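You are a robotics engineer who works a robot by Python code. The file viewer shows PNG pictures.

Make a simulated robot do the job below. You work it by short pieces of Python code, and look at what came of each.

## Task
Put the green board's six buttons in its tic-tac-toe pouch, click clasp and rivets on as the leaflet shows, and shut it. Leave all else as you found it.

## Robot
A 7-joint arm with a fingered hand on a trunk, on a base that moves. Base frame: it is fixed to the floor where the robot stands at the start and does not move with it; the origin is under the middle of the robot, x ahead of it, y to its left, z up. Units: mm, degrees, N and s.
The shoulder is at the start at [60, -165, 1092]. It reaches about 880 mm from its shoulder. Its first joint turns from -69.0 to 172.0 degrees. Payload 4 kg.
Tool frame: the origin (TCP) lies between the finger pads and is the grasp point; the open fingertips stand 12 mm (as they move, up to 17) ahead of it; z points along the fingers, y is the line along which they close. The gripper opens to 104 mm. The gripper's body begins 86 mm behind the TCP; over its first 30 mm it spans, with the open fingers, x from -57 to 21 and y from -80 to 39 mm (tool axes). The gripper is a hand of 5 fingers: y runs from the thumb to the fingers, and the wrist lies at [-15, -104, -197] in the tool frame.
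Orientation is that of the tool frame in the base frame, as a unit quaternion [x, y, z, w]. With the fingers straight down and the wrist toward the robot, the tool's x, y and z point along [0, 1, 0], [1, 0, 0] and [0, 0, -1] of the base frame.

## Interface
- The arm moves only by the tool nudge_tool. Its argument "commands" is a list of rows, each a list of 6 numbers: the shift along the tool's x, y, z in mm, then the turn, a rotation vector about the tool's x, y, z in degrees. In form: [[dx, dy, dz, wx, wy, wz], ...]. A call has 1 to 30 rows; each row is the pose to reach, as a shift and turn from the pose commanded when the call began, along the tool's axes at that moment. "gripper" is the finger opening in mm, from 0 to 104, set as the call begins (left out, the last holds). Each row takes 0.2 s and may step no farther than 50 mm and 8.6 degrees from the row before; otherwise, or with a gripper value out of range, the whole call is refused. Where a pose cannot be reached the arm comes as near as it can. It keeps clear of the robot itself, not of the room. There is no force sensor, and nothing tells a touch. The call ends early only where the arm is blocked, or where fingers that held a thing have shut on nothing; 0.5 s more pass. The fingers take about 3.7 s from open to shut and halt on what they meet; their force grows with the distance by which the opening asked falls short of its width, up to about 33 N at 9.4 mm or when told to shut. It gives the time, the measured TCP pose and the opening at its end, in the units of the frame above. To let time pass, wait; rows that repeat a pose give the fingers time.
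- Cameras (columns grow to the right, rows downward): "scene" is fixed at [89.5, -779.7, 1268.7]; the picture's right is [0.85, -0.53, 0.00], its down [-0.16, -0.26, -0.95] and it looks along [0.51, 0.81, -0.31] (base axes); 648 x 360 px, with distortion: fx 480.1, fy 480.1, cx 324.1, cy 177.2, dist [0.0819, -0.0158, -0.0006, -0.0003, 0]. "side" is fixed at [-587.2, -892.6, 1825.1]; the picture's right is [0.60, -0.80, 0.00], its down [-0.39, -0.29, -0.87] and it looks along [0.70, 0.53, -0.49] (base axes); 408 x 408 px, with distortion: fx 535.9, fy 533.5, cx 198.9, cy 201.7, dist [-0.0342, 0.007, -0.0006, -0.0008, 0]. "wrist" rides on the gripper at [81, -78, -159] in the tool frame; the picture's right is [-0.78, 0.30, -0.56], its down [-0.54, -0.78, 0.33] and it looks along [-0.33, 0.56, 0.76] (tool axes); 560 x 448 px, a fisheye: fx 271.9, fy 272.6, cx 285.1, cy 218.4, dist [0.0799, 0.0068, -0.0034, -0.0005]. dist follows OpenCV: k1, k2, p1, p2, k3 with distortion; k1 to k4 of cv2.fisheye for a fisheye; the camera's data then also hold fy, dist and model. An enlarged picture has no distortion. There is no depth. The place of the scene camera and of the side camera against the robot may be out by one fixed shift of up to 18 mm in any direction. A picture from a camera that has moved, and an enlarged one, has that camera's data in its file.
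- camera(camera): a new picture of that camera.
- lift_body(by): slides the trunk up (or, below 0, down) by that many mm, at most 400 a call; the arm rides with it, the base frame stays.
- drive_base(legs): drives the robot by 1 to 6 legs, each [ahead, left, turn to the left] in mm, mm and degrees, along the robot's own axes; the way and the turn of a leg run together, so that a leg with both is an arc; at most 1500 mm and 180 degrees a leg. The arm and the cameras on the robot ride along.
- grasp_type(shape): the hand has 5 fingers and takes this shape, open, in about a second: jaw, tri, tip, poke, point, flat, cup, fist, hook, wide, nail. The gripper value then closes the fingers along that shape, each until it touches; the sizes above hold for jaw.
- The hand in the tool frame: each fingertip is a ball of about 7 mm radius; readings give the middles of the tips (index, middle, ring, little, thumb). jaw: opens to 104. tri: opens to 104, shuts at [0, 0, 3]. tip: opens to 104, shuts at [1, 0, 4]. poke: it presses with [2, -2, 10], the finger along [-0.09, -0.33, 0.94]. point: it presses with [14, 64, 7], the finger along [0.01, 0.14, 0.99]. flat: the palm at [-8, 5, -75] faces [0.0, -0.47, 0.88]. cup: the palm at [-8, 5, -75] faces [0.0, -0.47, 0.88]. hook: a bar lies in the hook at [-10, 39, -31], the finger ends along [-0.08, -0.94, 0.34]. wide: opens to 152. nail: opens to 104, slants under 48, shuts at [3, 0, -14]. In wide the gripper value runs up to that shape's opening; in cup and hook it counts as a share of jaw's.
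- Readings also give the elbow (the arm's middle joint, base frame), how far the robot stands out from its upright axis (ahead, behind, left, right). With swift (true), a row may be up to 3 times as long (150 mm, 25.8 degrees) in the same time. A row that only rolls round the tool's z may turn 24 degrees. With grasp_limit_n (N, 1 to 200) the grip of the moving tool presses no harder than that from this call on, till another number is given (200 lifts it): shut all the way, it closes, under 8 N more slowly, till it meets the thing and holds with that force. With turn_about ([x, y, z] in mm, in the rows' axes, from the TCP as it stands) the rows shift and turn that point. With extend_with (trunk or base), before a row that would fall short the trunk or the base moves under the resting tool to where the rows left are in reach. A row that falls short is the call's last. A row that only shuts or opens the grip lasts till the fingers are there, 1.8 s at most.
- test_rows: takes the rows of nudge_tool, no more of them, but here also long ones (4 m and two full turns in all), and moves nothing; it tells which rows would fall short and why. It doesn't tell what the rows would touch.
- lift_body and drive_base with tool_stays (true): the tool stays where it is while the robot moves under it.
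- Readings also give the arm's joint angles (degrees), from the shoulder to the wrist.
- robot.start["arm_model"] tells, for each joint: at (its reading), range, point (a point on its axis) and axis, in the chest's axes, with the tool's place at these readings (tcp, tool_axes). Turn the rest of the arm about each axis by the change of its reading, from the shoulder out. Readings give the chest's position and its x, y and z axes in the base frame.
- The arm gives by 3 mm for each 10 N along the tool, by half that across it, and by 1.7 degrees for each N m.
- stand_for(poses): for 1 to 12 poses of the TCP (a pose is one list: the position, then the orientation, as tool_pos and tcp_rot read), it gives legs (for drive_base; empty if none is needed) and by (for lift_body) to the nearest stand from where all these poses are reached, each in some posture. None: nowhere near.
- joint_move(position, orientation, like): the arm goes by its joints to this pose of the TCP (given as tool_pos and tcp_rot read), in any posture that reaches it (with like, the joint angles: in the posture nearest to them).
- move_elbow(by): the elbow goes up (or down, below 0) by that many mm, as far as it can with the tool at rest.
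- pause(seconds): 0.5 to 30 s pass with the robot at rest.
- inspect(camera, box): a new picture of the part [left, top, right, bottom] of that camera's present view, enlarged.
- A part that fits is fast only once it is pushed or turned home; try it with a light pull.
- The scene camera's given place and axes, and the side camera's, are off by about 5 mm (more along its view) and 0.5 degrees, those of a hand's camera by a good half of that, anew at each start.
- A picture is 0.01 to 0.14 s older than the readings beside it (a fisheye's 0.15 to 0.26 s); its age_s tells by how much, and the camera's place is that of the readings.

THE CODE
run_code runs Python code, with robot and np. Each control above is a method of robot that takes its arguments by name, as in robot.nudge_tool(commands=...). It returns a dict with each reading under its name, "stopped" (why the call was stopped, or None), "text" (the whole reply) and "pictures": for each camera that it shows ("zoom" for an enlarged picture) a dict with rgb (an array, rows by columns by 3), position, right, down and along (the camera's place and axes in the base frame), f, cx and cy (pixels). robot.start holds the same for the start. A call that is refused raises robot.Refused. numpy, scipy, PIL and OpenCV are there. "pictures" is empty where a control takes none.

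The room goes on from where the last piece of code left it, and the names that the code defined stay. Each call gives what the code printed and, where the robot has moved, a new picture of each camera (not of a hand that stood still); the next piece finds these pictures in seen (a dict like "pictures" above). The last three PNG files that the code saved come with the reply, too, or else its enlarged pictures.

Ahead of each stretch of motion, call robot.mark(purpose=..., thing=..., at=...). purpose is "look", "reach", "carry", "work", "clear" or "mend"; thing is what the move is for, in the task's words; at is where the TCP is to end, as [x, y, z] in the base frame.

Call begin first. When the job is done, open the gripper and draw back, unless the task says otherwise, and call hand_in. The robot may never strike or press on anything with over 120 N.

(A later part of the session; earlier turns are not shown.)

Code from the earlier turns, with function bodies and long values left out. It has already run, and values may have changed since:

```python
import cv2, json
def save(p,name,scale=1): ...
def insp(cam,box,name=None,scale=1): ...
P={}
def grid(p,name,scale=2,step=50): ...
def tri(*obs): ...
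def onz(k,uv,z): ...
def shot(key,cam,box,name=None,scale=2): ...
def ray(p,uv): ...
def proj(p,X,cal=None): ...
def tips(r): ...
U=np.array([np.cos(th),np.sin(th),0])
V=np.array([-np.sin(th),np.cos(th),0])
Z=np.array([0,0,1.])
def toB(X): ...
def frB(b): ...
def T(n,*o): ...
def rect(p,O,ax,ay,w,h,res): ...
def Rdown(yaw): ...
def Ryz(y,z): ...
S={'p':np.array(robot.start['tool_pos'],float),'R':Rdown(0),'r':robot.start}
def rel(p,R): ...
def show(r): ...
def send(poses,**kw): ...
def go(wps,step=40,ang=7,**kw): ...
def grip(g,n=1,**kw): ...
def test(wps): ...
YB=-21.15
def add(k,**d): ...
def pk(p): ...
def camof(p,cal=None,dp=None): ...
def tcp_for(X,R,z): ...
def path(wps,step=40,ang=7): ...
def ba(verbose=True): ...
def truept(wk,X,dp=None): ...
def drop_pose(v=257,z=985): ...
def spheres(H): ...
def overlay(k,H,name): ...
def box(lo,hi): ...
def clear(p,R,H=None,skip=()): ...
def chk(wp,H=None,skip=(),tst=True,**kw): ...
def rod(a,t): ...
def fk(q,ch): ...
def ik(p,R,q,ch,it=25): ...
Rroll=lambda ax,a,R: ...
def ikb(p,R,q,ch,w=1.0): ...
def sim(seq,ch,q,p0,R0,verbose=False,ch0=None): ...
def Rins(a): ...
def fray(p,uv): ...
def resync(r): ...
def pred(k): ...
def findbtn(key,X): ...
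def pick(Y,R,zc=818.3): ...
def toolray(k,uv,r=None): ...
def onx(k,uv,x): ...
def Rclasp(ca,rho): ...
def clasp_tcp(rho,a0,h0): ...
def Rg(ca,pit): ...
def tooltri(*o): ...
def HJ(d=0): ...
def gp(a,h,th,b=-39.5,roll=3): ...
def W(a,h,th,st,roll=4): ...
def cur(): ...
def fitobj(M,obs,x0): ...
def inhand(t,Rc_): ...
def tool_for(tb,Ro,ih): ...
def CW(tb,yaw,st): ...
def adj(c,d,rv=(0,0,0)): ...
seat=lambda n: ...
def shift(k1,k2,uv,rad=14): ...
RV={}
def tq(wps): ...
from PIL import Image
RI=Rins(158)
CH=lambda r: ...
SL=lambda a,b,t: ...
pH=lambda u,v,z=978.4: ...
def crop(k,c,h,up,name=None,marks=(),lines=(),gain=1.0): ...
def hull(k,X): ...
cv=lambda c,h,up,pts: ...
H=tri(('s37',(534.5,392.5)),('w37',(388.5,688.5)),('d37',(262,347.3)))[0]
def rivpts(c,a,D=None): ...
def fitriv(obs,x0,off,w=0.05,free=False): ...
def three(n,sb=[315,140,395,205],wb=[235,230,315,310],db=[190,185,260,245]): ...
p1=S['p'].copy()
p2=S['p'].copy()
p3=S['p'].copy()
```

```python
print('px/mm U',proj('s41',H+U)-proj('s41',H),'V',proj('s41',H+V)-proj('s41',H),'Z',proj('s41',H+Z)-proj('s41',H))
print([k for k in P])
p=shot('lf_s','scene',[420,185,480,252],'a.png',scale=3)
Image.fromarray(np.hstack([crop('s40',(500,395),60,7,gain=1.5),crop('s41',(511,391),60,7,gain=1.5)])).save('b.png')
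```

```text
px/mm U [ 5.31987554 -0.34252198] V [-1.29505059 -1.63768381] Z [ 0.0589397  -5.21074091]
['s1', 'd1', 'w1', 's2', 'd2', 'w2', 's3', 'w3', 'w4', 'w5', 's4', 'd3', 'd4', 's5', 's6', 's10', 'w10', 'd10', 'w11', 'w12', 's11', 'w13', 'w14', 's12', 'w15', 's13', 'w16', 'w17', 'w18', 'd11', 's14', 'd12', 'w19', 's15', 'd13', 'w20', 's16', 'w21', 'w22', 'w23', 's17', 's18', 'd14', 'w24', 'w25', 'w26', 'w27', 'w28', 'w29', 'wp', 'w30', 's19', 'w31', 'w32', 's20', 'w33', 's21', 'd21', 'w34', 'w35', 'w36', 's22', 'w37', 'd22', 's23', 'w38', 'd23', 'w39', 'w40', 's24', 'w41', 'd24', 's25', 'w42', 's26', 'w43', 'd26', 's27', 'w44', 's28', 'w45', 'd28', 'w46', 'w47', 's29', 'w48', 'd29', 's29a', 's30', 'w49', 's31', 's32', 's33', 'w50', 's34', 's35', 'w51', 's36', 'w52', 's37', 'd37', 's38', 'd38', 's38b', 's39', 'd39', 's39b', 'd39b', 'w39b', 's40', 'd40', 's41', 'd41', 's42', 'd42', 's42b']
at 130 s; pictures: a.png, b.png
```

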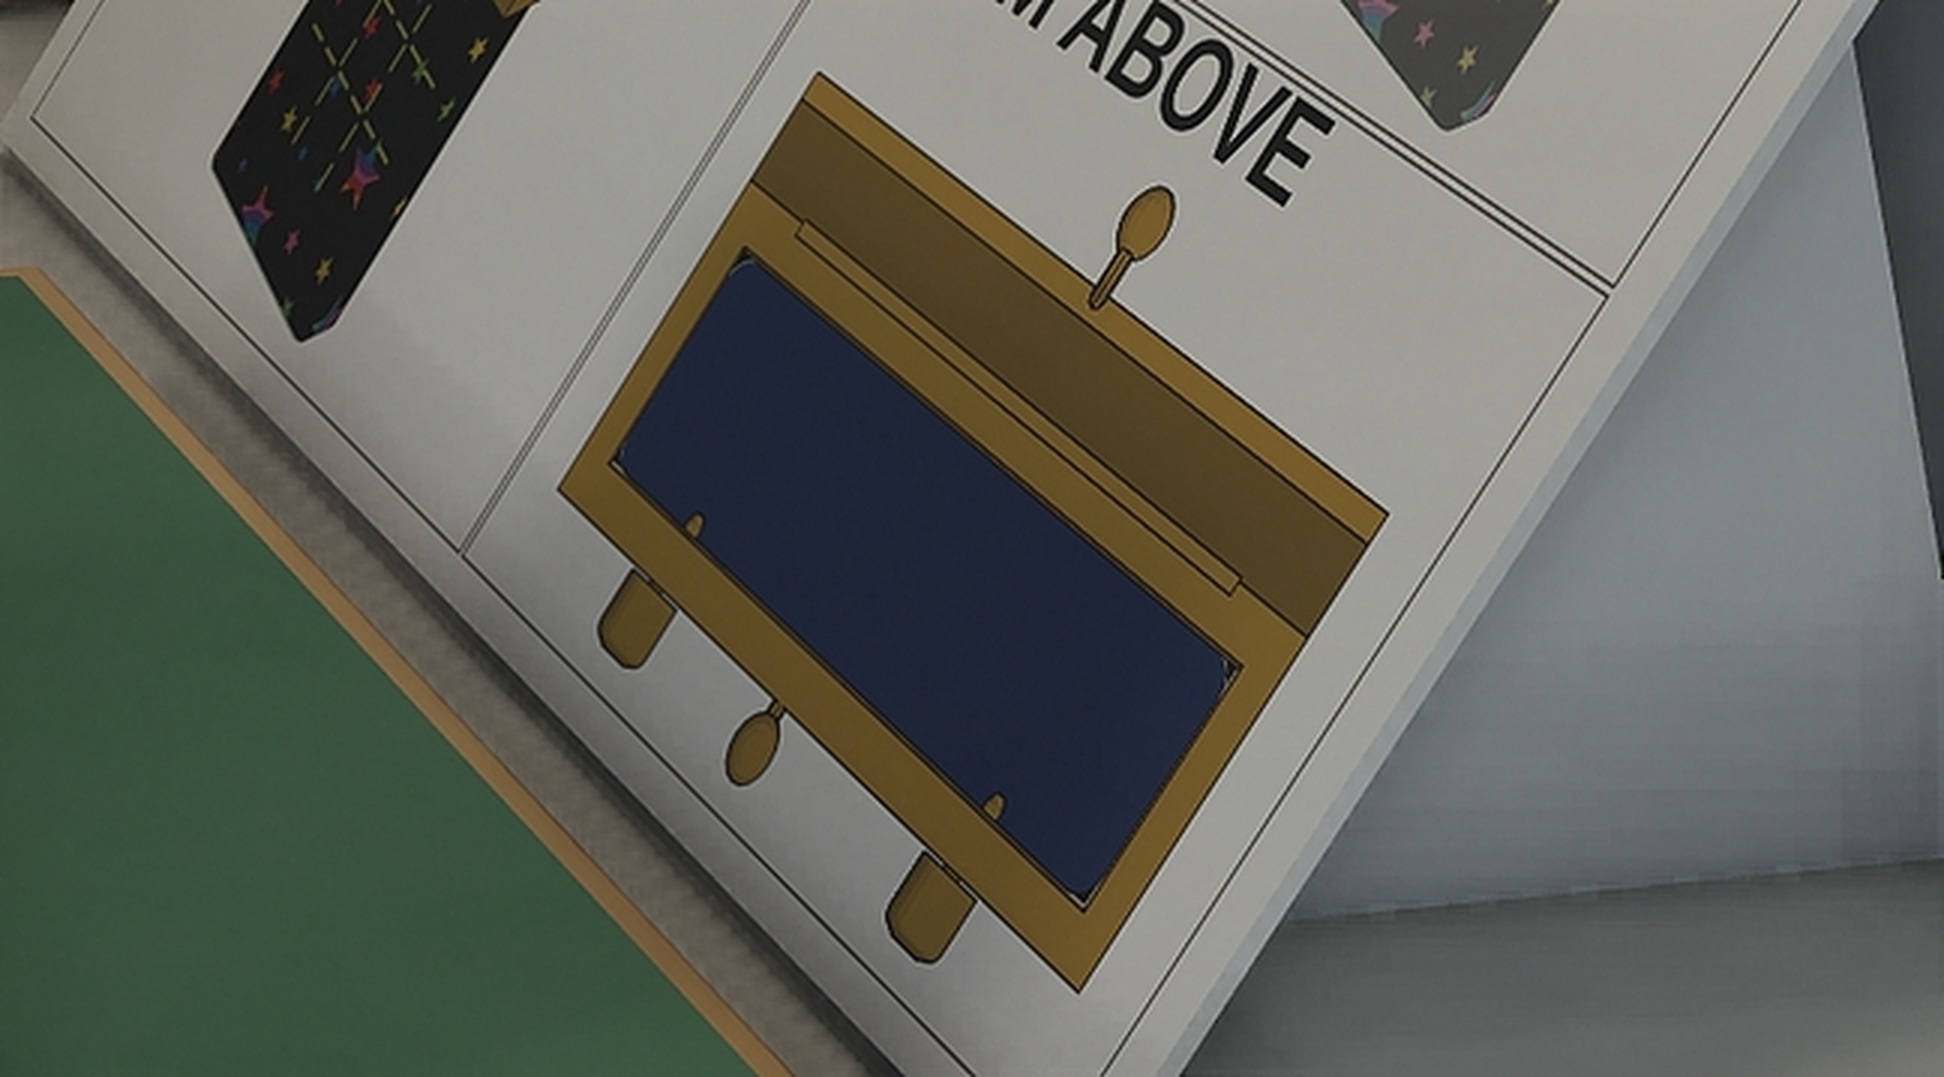

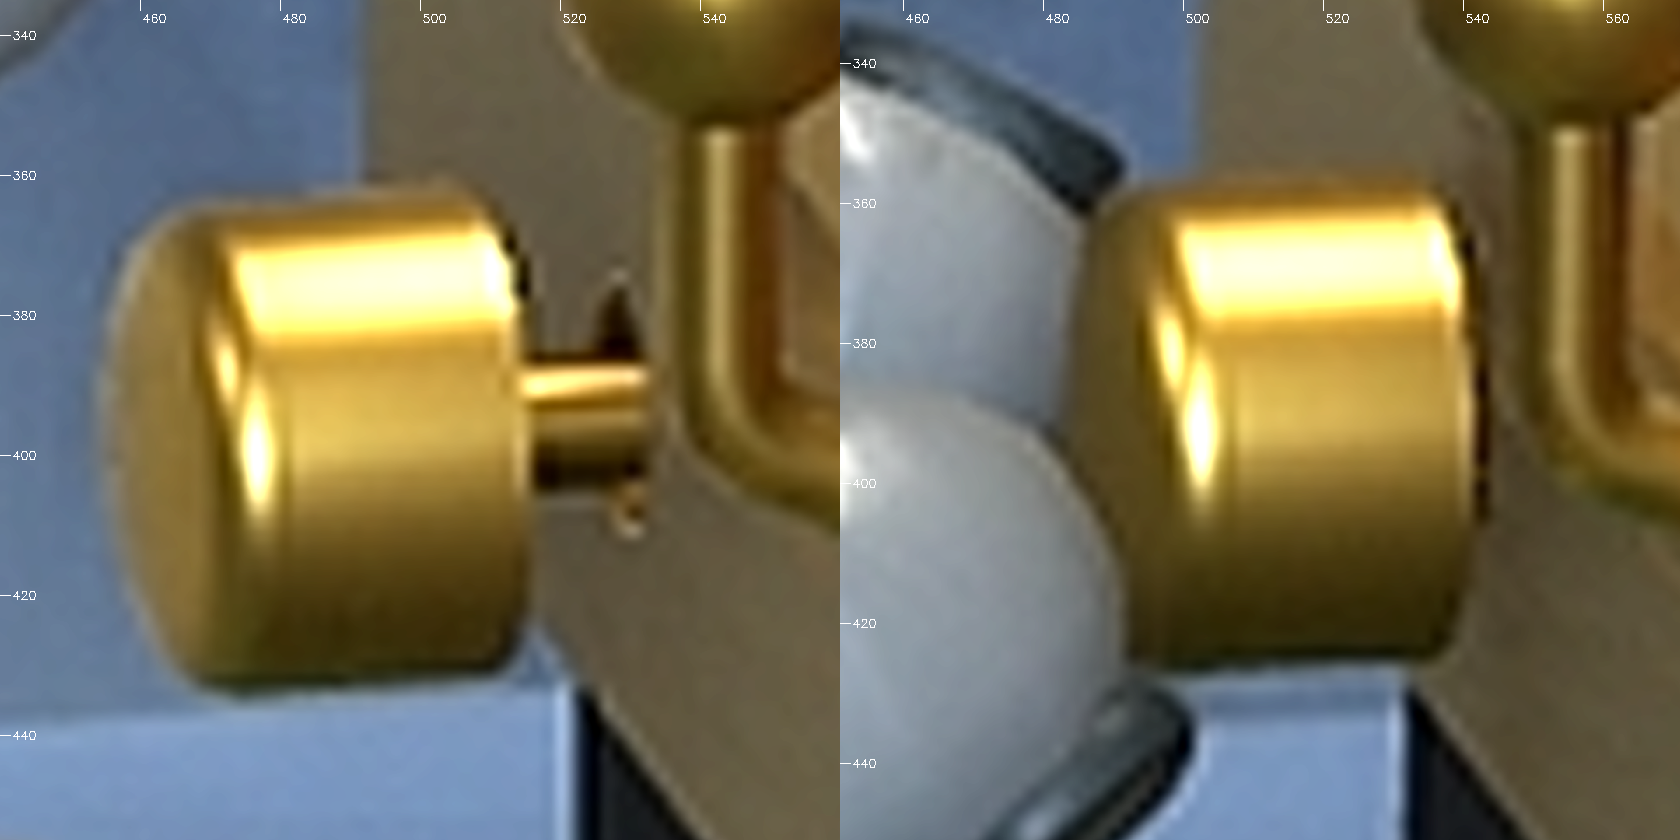

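```python
p4=S['p'].copy();print(toB(p4))
robot.mark(purpose='work',thing='light pull on the first rivet',at=[float(x) for x in p4-U*8])
r=go([(p4-U*7,RI,3.5)])
r=send([(p4-U*7,RI),(p4-U*6,RI),(p4-U*3,RI),(p4,RI)],gripper=19)
r=grip(0,1,grasp_limit_n=5)
three(43)
for uv in [(646,535),(928,103),(730,275),(950,626),(915,680)]: print(shift('s37','s43',uv))
```

```text
[101.5 297.4 979.1]
t 130.5 stopped None pos [599.6, -15.2, 979.2] B [ 93.1 296.8 979.2] err [-1.6 -0.1  0.1] rot err [-0.32  0.15  0.17] grip 0.0
 tips [[2.3, 1.9, 4.0], [-10.0, -3.3, -57.0], [-24.6, -5.4, -64.0], [-37.4, -6.3, -68.7], [-1.5, -6.0, 2.9]] 
 q [-44.5, 76.3, 9.3, 123.4, -71.9, -82.4, 97.1] elbow [226.7, -230.8, 1023.3] chest [1.9, 209.8, 1092.4]
t 132.3 stopped None pos [606.5, -19.2, 980.0] B [101.  295.5 980. ] err [-1.2 -1.6  0.9] rot err [-0.32  0.15  0.17] grip 17.9
 tips [[-0.1, 16.9, 4.2], [-8.3, -4.7, -46.6], [-24.3, -5.8, -55.0], [-36.1, -8.8, -62.0], [0.2, -18.3, 3.2]] 
 q [-44.2, 76.5, 9.8, 122.4, -71.5, -81.7, 97.7] elbow [227.5, -231.2, 1024.9] chest [2.2, 209.4, 1092.4]
t 133.6 stopped None pos [606.3, -19.2, 980.1] B [100.8 295.5 980.1] err [-1.4 -1.6  1. ] rot err [-0.26  0.09  0.25] grip 7.8
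 tips [[0.0, 12.1, 3.6], [-8.1, -2.9, -51.7], [-25.0, -7.5, -60.0], [-35.5, -7.8, -65.7], [-0.1, -12.7, 3.5]] 
 q [-44.2, 76.4, 9.8, 122.3, -71.6, -81.7, 97.7] elbow [227.5, -231.2, 1024.9] chest [2.2, 209.4, 1092.4]
(array([-1.75, -1.5 ]), 0.94)
(array([-0.25,  0.  ]), 1.0)
(array([-1.25, -0.5 ]), 0.98)
(array([-2., -1.]), 0.99)
(array([ 0.5 , -0.25]), 0.94)
at 134 s; pictures: scene, wrist, side, a.png, c.png, b.png
```

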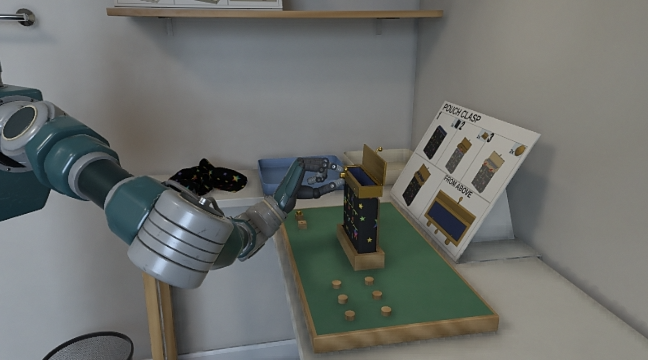

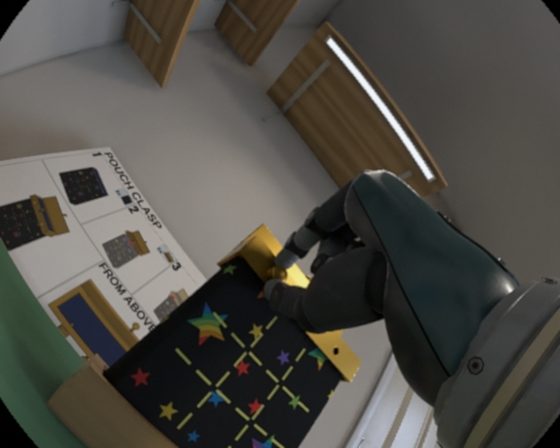

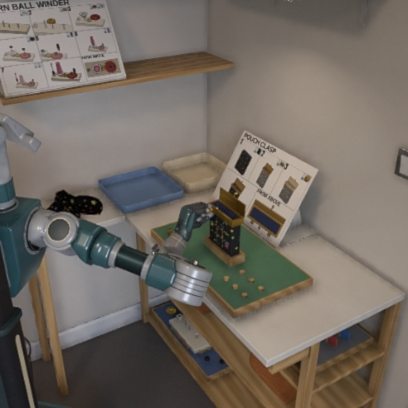

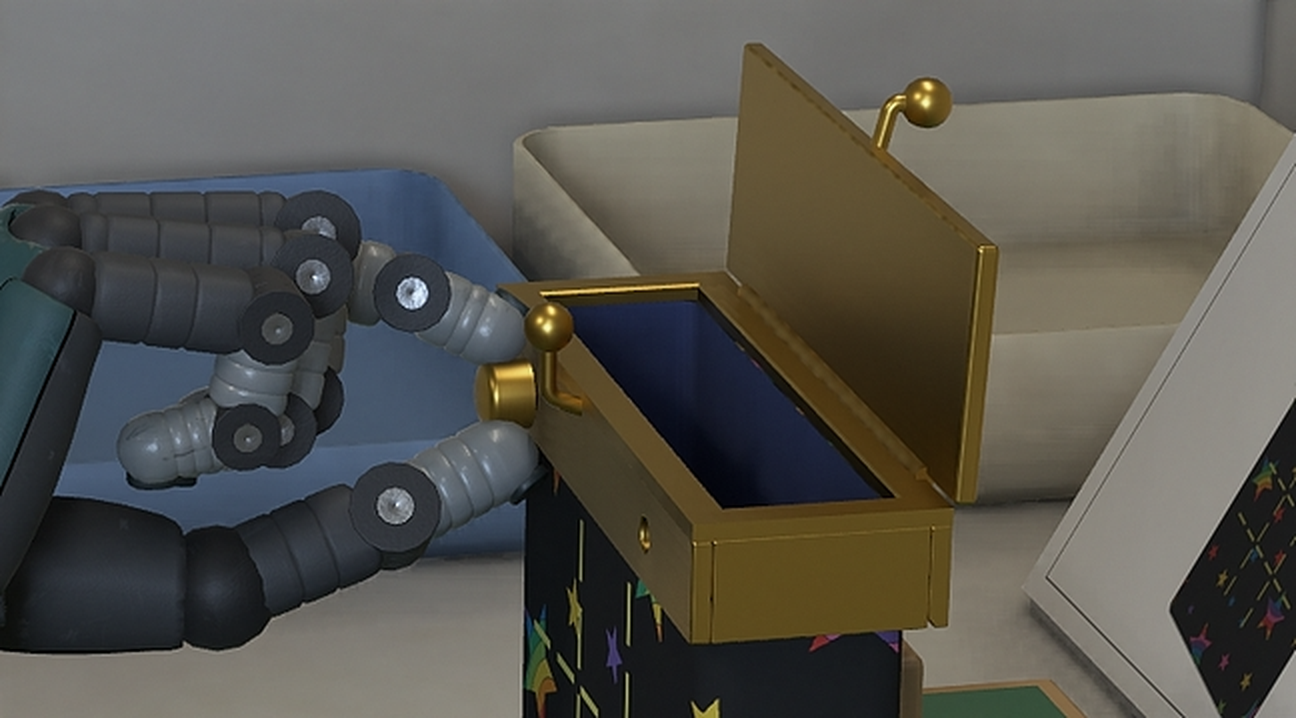

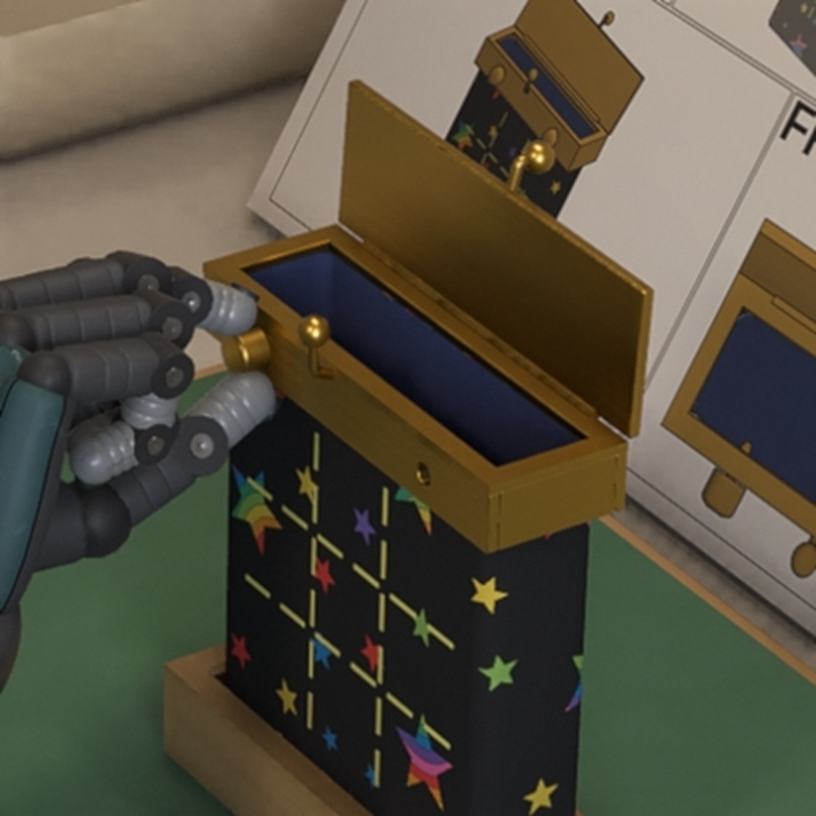

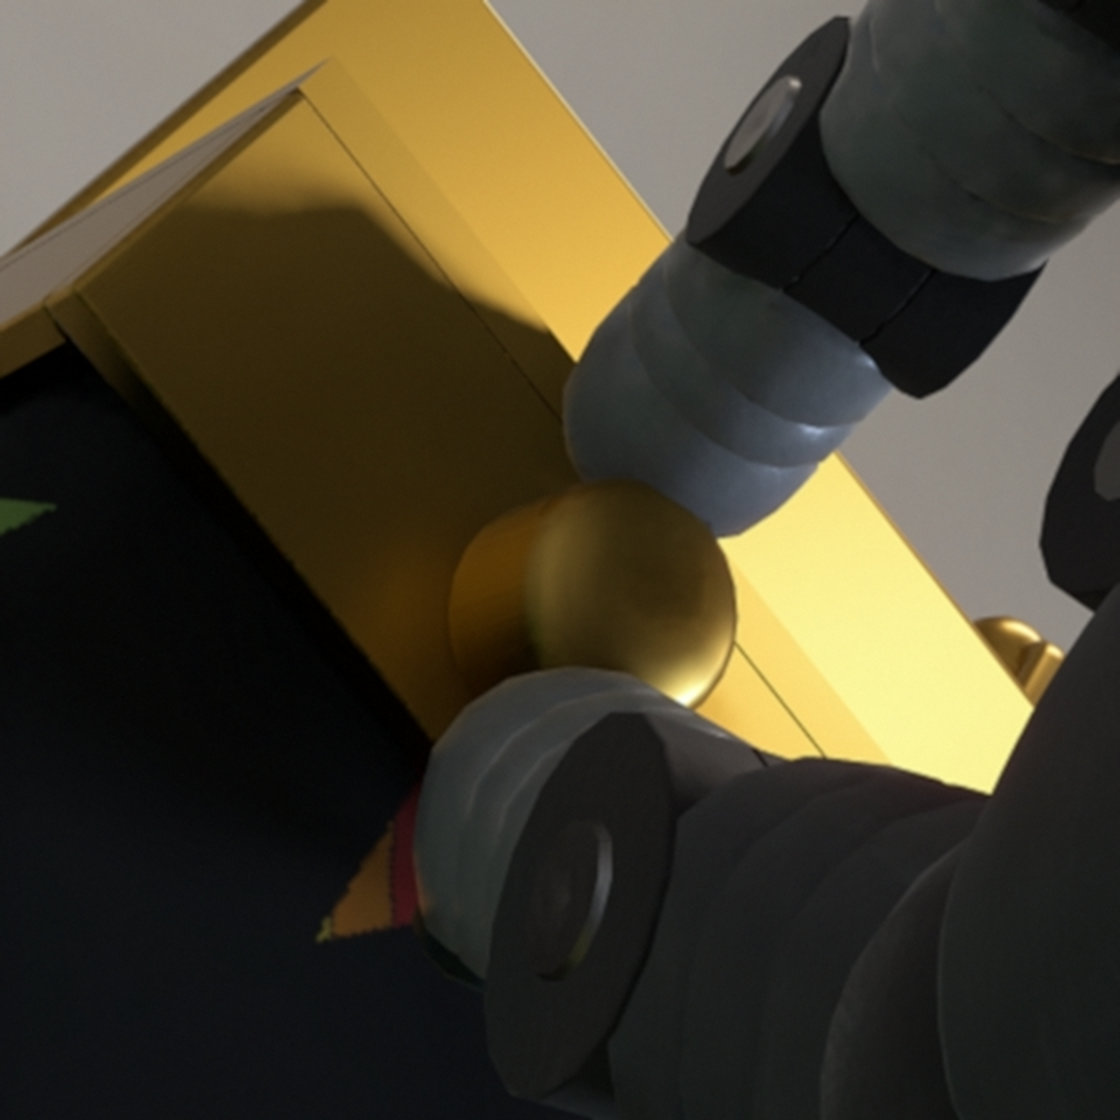

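```python
r=go([(p4-U*6.5,RI,2.2)])
three(44)
for uv in [(646,535),(928,103),(730,275),(950,626)]: 
    a,b=P['s43'],P['s44'];x,y=uv[0]//2,uv[1]//2
    g=lambda im:cv2.resize(im.astype(np.float32),None,fx=8,fy=8,interpolation=cv2.INTER_CUBIC)
    res=cv2.matchTemplate(g(b['rgb'][y-30:y+30,x-60:x+30]),g(a['rgb'][y-12:y+12,x-12:x+12]),cv2.TM_CCOEFF_NORMED);_,v,_,l=cv2.minMaxLoc(res);print((np.array(l)/8-[48,18])*2,v)
Image.fromarray(np.hstack([crop('s43',(505,393),60,7,gain=1.5),crop('s44',(475,395),60,7,gain=1.5)])).save('b.png')
```

```text
t 134.7 stopped None pos [600.8, -16.2, 978.9] B [ 94.6 296.3 978.9] err [-0.8 -0.9 -0.2] rot err [-0.18 -0.08  0.05] grip 7.1
 tips [[0.0, 12.1, 3.6], [-8.6, -3.1, -54.3], [-24.9, -6.5, -60.5], [-35.7, -6.2, -67.2], [0.6, -13.3, 4.2]] 
 q [-44.7, 76.6, 9.3, 123.3, -71.9, -82.9, 97.2] elbow [228.0, -227.9, 1023.6] chest [0.9, 208.0, 1093.5]
[-35.    3.5] 0.8393679261207581
[-50.75 -10.75] 0.9828089475631714
[-35.   -6.5] 0.9341626167297363
[-33.5   -8.25] 0.8984543681144714
at 135 s; pictures: scene, wrist, side, a.png, c.png, b.png
```

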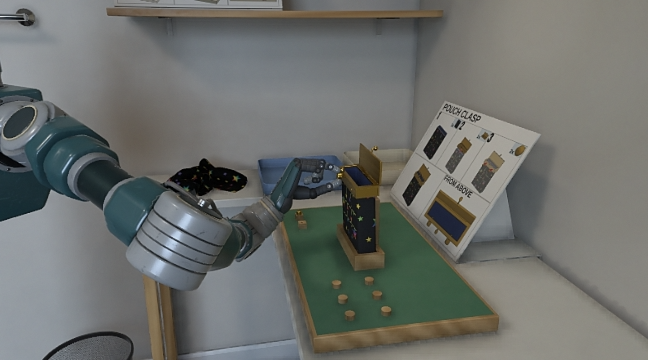

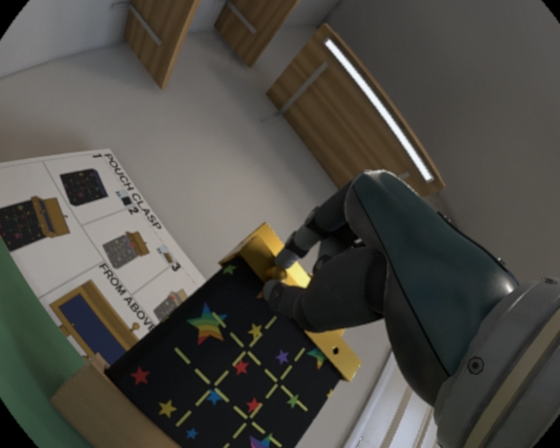

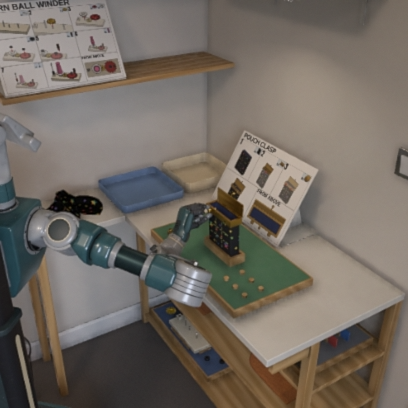

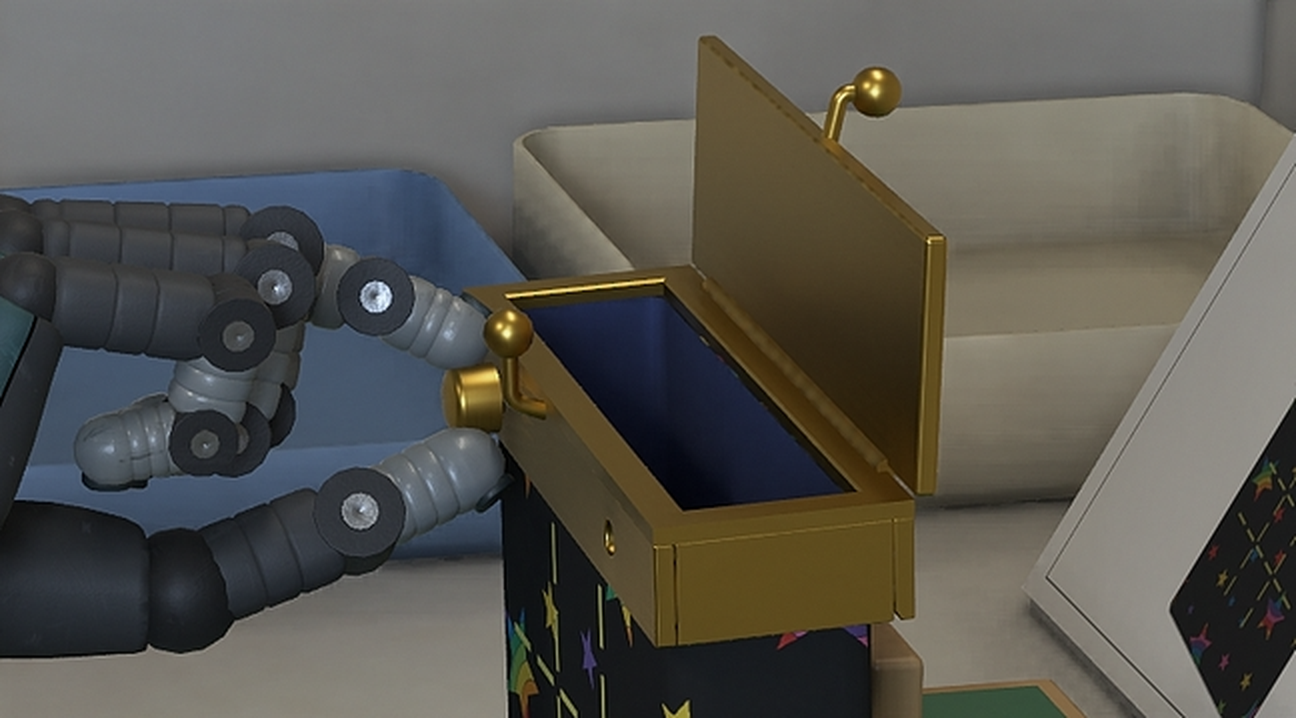

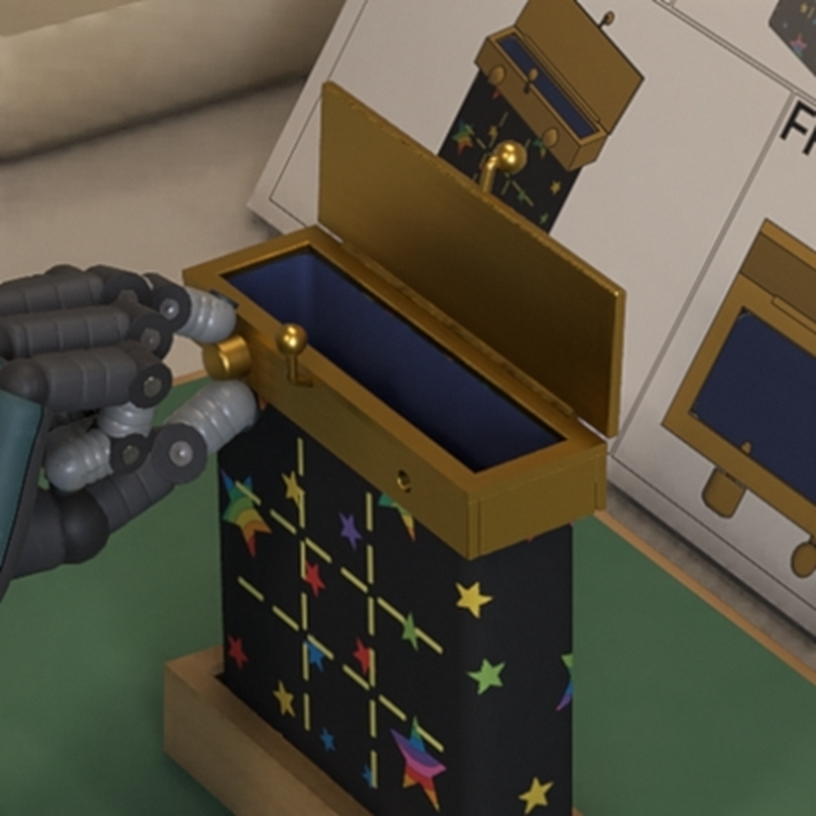

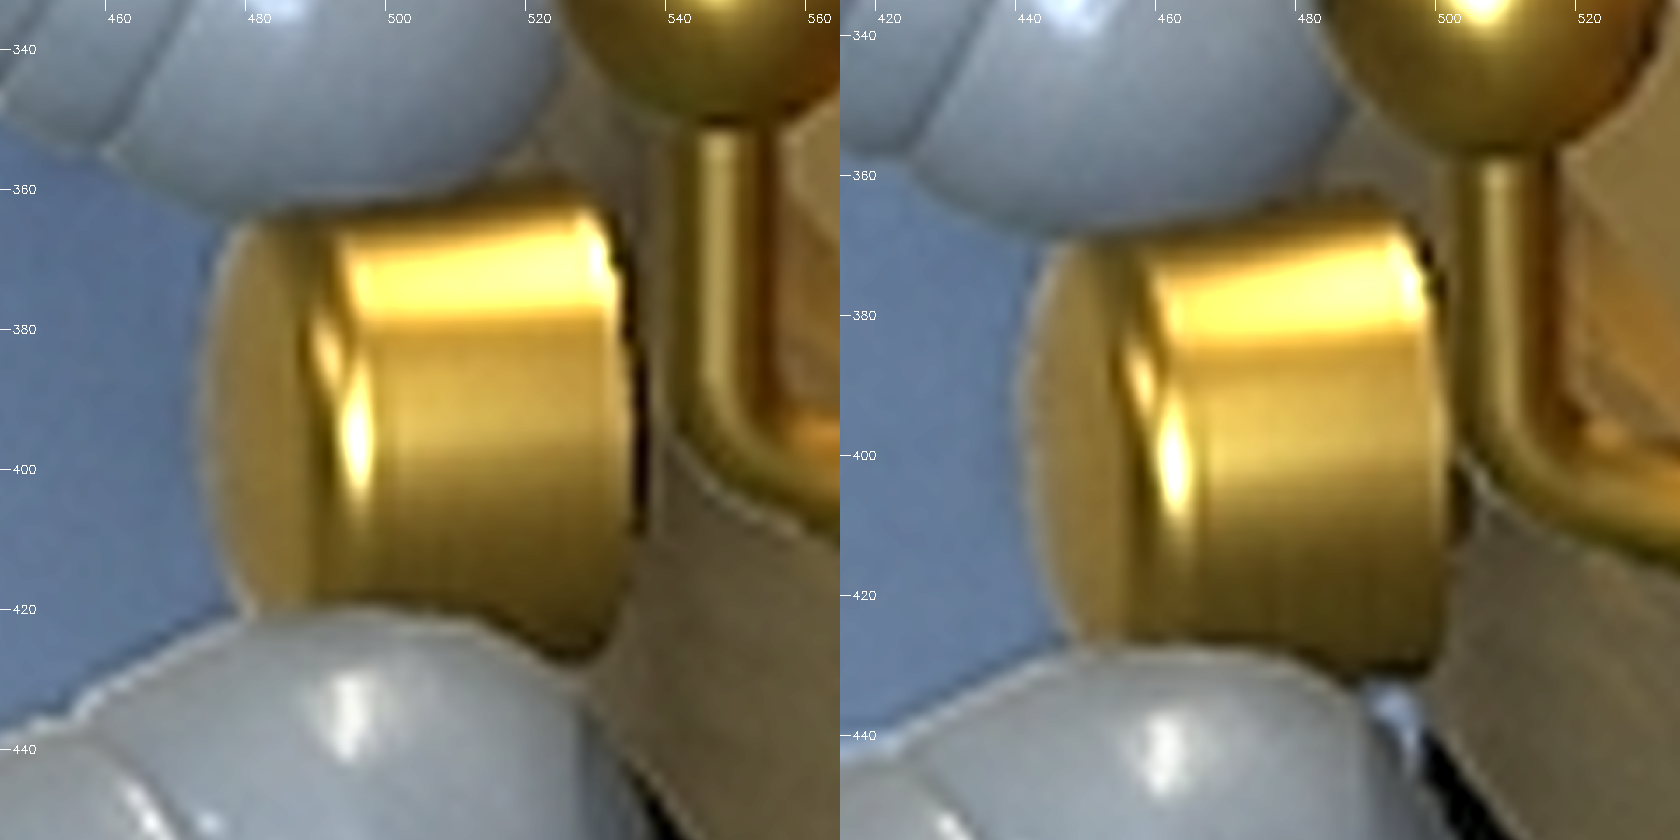

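```python
r=go([(p4-U*13.5-Z*0.5,RI,2.4)])
three(45)
def shift2(k1,k2,uv,g0=(0,0),rad=12,m=25):
    a,b=P[k1],P[k2];s=a['scale'];x,y=int(uv[0]/s),int(uv[1]/s);gx,gy=int(g0[0]/s),int(g0[1]/s);pad=120
    A=np.pad(a['rgb'],((pad,pad),(pad,pad),(0,0)),'edge');B=np.pad(b['rgb'],((pad,pad),(pad,pad),(0,0)),'edge');x+=pad;y+=pad
    g=lambda im:cv2.resize(im.astype(np.float32),None,fx=8,fy=8,interpolation=cv2.INTER_CUBIC)
    res=cv2.matchTemplate(g(B[y+gy-rad-m:y+gy+rad+m,x+gx-rad-m:x+gx+rad+m]),g(A[y-rad:y+rad,x-rad:x+rad]),cv2.TM_CCOEFF_NORMED);_,v,_,l=cv2.minMaxLoc(res)
    return (np.array(l)/8-m+[gx,gy])*s,round(v,2)
for uv in [(609,537),(877,92),(693,268),(914,617),(478,398)]: print(shift2('s44','s45',uv,(-25,0)))
Image.fromarray(np.hstack([crop('s44',(475,395),60,7,gain=1.5),crop('s45',(445,400),60,7,gain=1.5)])).save('b.png')
```

```text
t 135.7 stopped None pos [592.9, -14.4, 977.2] B [ 86.6 295.1 977.2] err [-2.2 -1.7 -1.4] rot err [-0.32  0.15  0.17] grip 7.7
 tips [[2.2, 6.2, 3.7], [-8.5, -4.1, -54.4], [-24.9, -6.5, -60.5], [-35.7, -6.2, -67.2], [-1.3, -6.7, 2.1]] 
 q [-45.3, 76.1, 9.3, 124.3, -72.4, -83.2, 96.4] elbow [224.8, -231.4, 1021.7] chest [0.9, 208.3, 1093.5]
(array([  2. , -49.5]), 0.31)
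(array([-40.75,   1.  ]), 0.41)
(array([26., -9.]), 0.54)
(array([26.  ,  8.25]), 0.57)
(array([26., -3.]), 0.63)
at 136 s; pictures: scene, wrist, side, a.png, c.png, b.png
```

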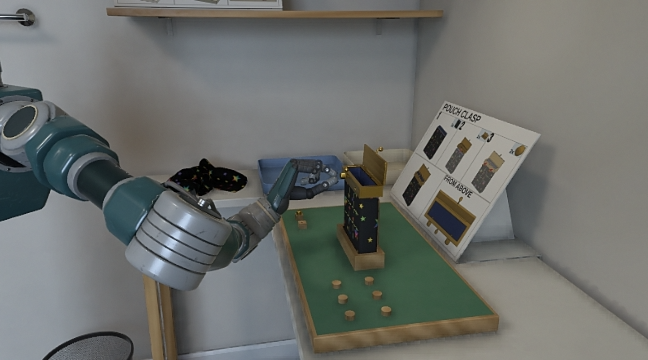

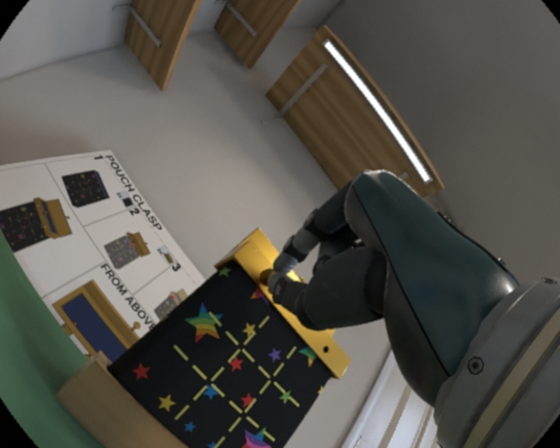

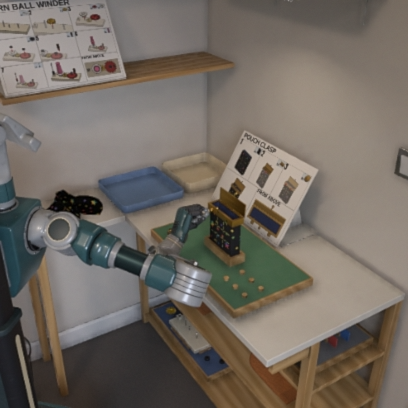

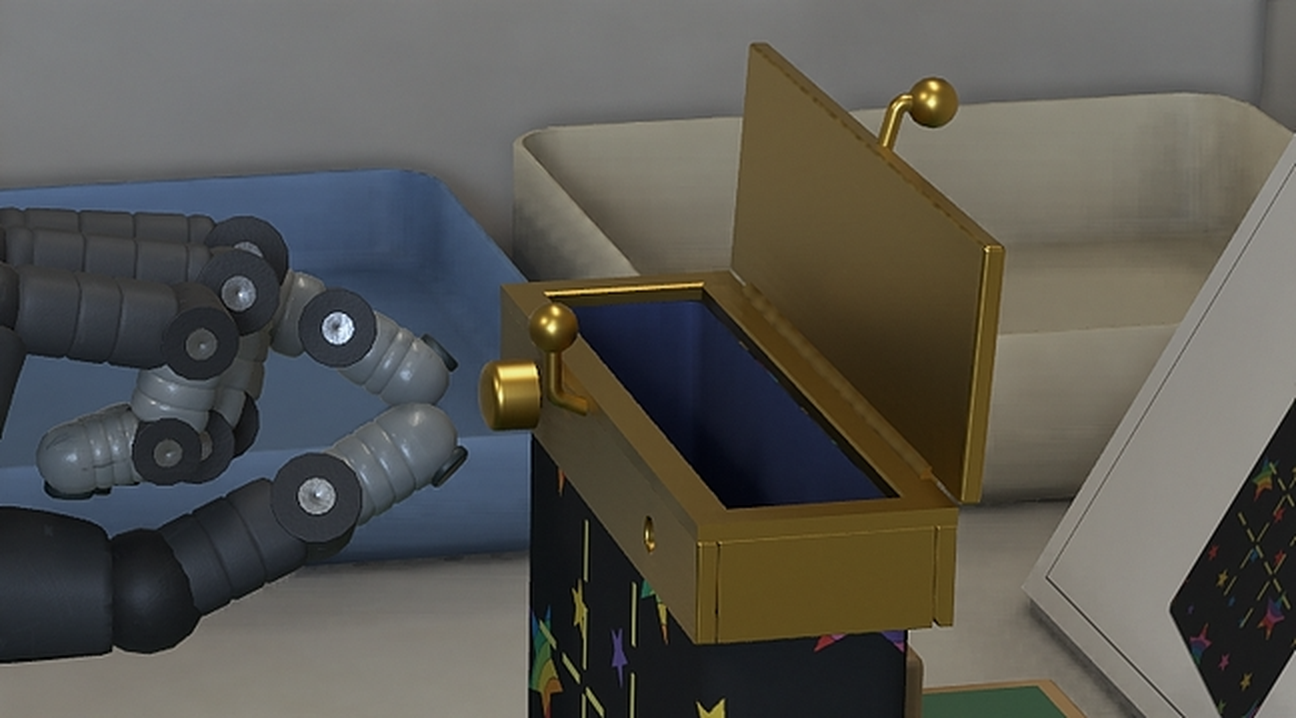

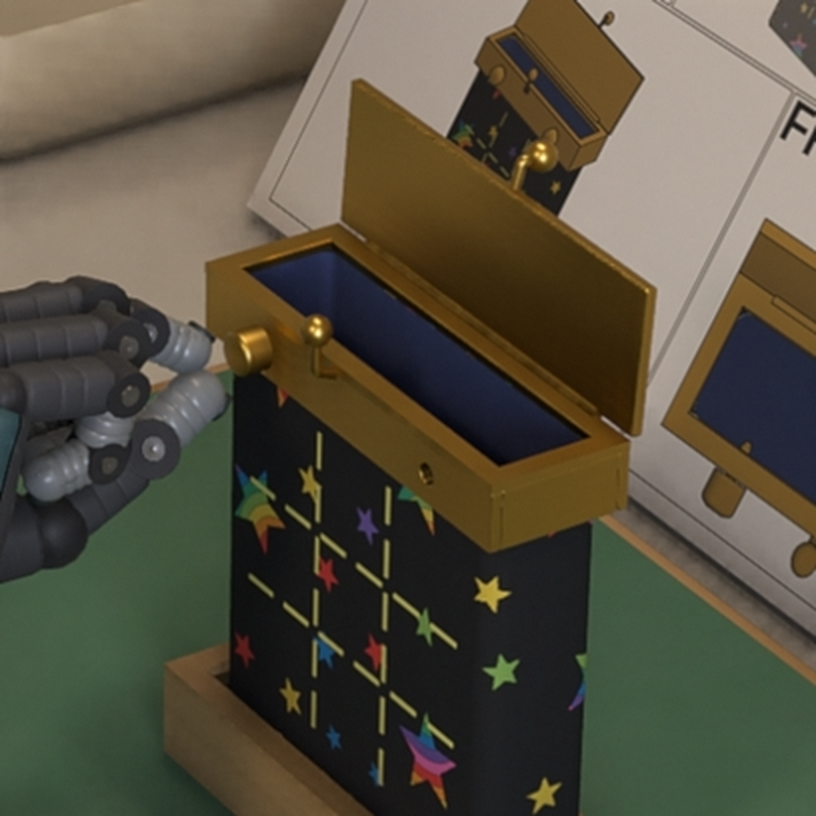

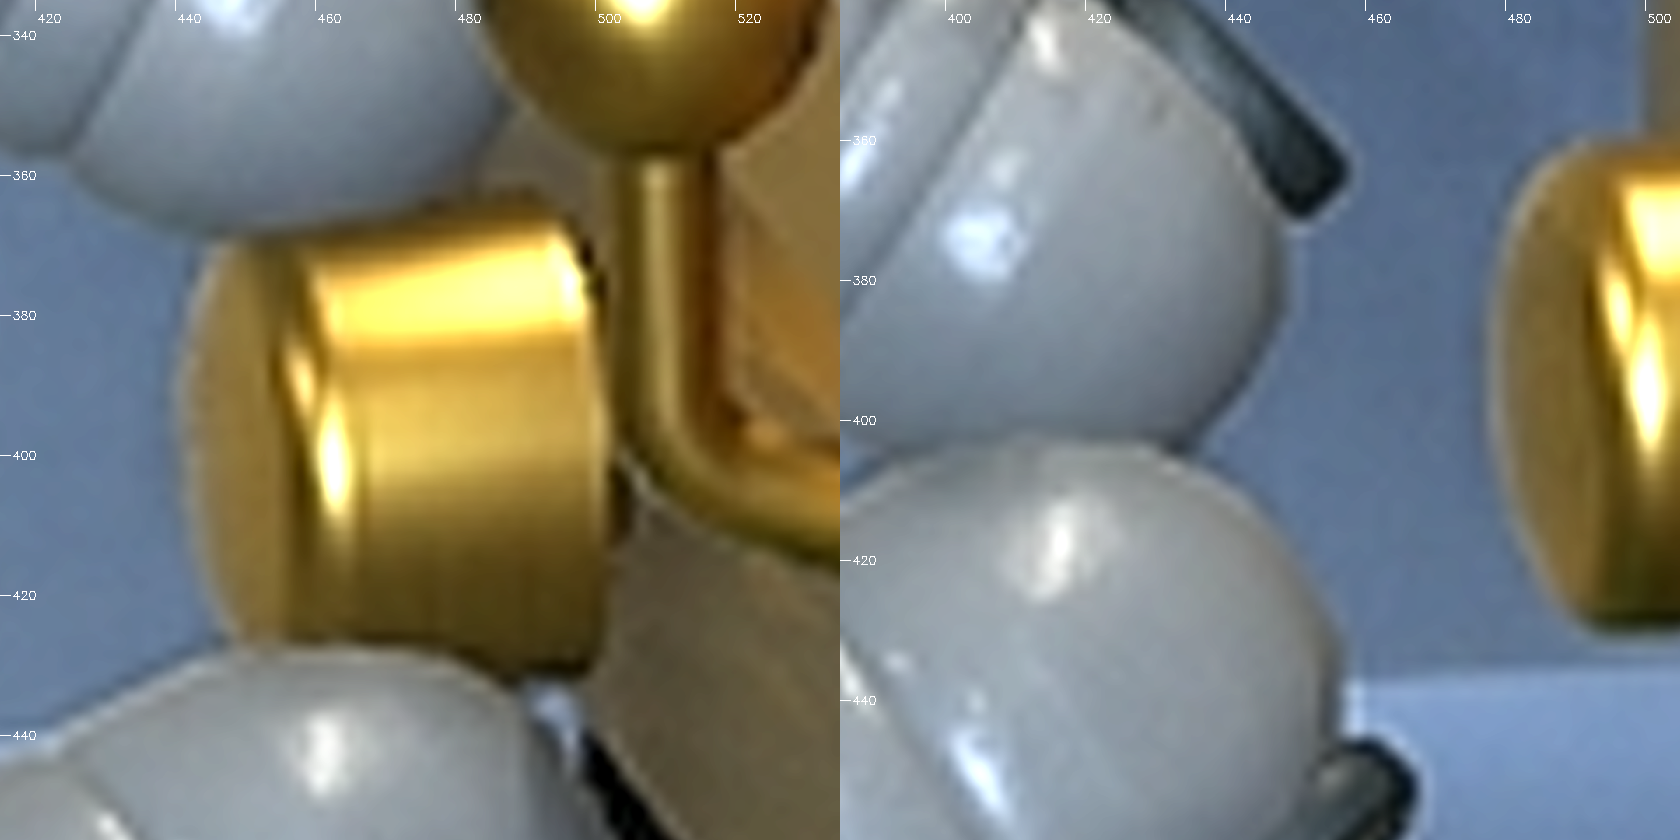

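```python
print('head vs clasp',shift2('s41','s45',(522,385),rad=9,m=8),shift2('s41','s45',(556,322),rad=12,m=8),shift2('s41','s45',(651,531),m=8))
RD=Rdown(YB);print(toB(RV['r2']),toB(RV['r1']))
g2=RV['r2']-RD.apply([0.8,0,0]);g2=np.array([g2[0],g2[1],868.])
wp=[(frB([56,372,935]),SL(RI,RD,0.55)),(g2+Z*8,RD),(g2,RD,6)]
ps=path(wp);r=S['r']
print(sim([(str(i),p,R) for i,(p,R) in enumerate(ps)],CH(r),np.array(r['joint angles']),S['p'],S['R']))
for p,R in ps: print(toB(p),clear(p,R,HJ(13),('r2',))[:1])
t=robot.test_rows(commands=[[float(x) for x in rel(*w)] for w in ps])['text'];print(t[:60])
```

```text
head vs clasp (array([-2.  ,  3.25]), 0.99) (array([-3.5,  3.5]), 0.99) (array([-1.5 ,  2.75]), 0.92)
[ 39.9 447.5 840.5] [ 40.  397.8 840.5]
[('0', 0, 16), ('1', 0, 13), ('2', 0, 10), ('3', 0, 8), ('4', 0, 7), ('5', 0, 7), ('6', 0, 7), ('7', 0, 9), ('8', 0, 11), ('9', 0, 10), ('10', 0, 8), ('11', 0, 9), ('12', 0, 11), ('13', 0, 10), ('14', 0, 11)]
[ 82.9 306.4 974.5] [('pouch', (25.7, [0.0, -49.0, 4.0]))]
[ 78.1 315.6 969.8] [('clasp', (22.8, [6.0, 50.0, 4.0]))]
[ 73.4 325.2 964.5] [('clasp', (17.8, [-10.0, 49.0, 4.0]))]
[ 69.1 335.2 958.6] [('clasp', (14.6, [-10.0, 49.0, 4.0]))]
[ 65.  345.4 952.3] [('clasp', (12.9, [-28.0, 50.0, -1.0]))]
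[ 61.1 355.9 945.6] [('clasp', (13.4, [-28.0, 50.0, -1.0]))]
[ 57.6 366.6 938.6] [('clasp', (17.2, [-42.0, 50.0, -12.0]))]
[ 54.3 378.2 931. ] [('clasp', (20.9, [-42.0, 50.0, -12.0]))]
[ 50.8 392.8 921.7] [('clasp', (30.8, [-42.0, 50.0, -12.0]))]
[ 47.3 408.9 911.2] [('r1', (37.1, [0.0, -49.0, 4.0]))]
[ 44.2 424.5 900.3] [('r1', (38.8, [0.0, -49.0, 4.0]))]
[ 41.7 437.3 889.9] [('r1', (45.1, [0.0, -49.0, 4.0]))]
[ 40.2 445.2 880.7] [('r1', (48.6, [-28.0, 50.0, -1.0]))]
[ 39.9 446.7 873.5] [('r1', (42.3, [-28.0, 50.0, -1.0]))]
[ 39.9 446.7 868. ] [('r1', (39.9, [-28.0, 50.0, -1.0]))]
every row is in reach
fingertips at the last pose, as now be
at 136 s; pictures: scene, wrist, side
```

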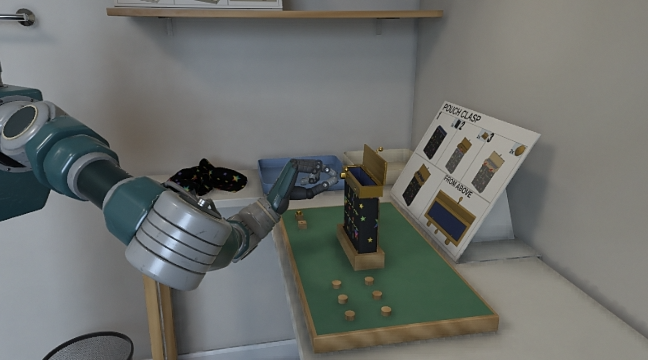

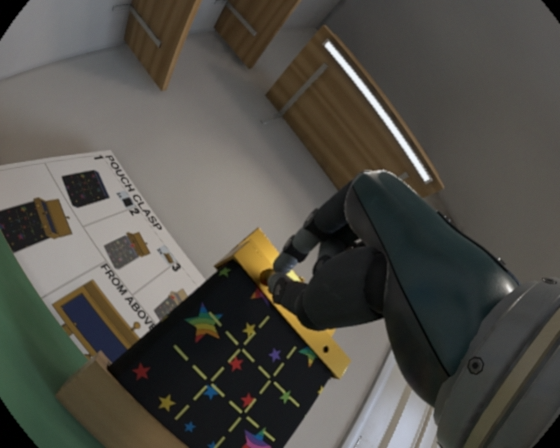

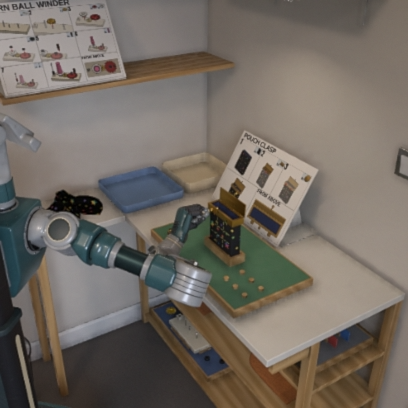

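```python
robot.mark(purpose='reach',thing='second rivet',at=[float(g2[0]),float(g2[1]),850.])
r=go(wp,gripper=25,grasp_limit_n=12)
three(46,sb=[275,190,325,232],wb=[225,235,315,325],db=[150,205,200,255])
```

```text
t 139.4 stopped None pos [603.1, 140.5, 867.3] B [ 40.2 443.3 867.3] err [-1.  -3.3 -0.7] rot err [-0.25 -0.04  0.12] grip 26.9
 tips [[0.4, 18.8, 3.6], [-8.9, -2.9, -46.9], [-25.1, -7.3, -54.9], [-36.3, -7.1, -61.8], [-0.7, -21.9, 3.5]] 
 q [30.4, 39.4, -12.7, 116.3, 15.1, -114.7, 57.0] elbow [350.8, -42.1, 871.9] chest [3.8, 211.3, 1091.9]
at 139 s; pictures: scene, wrist, side, a.png, c.png, b.png
```

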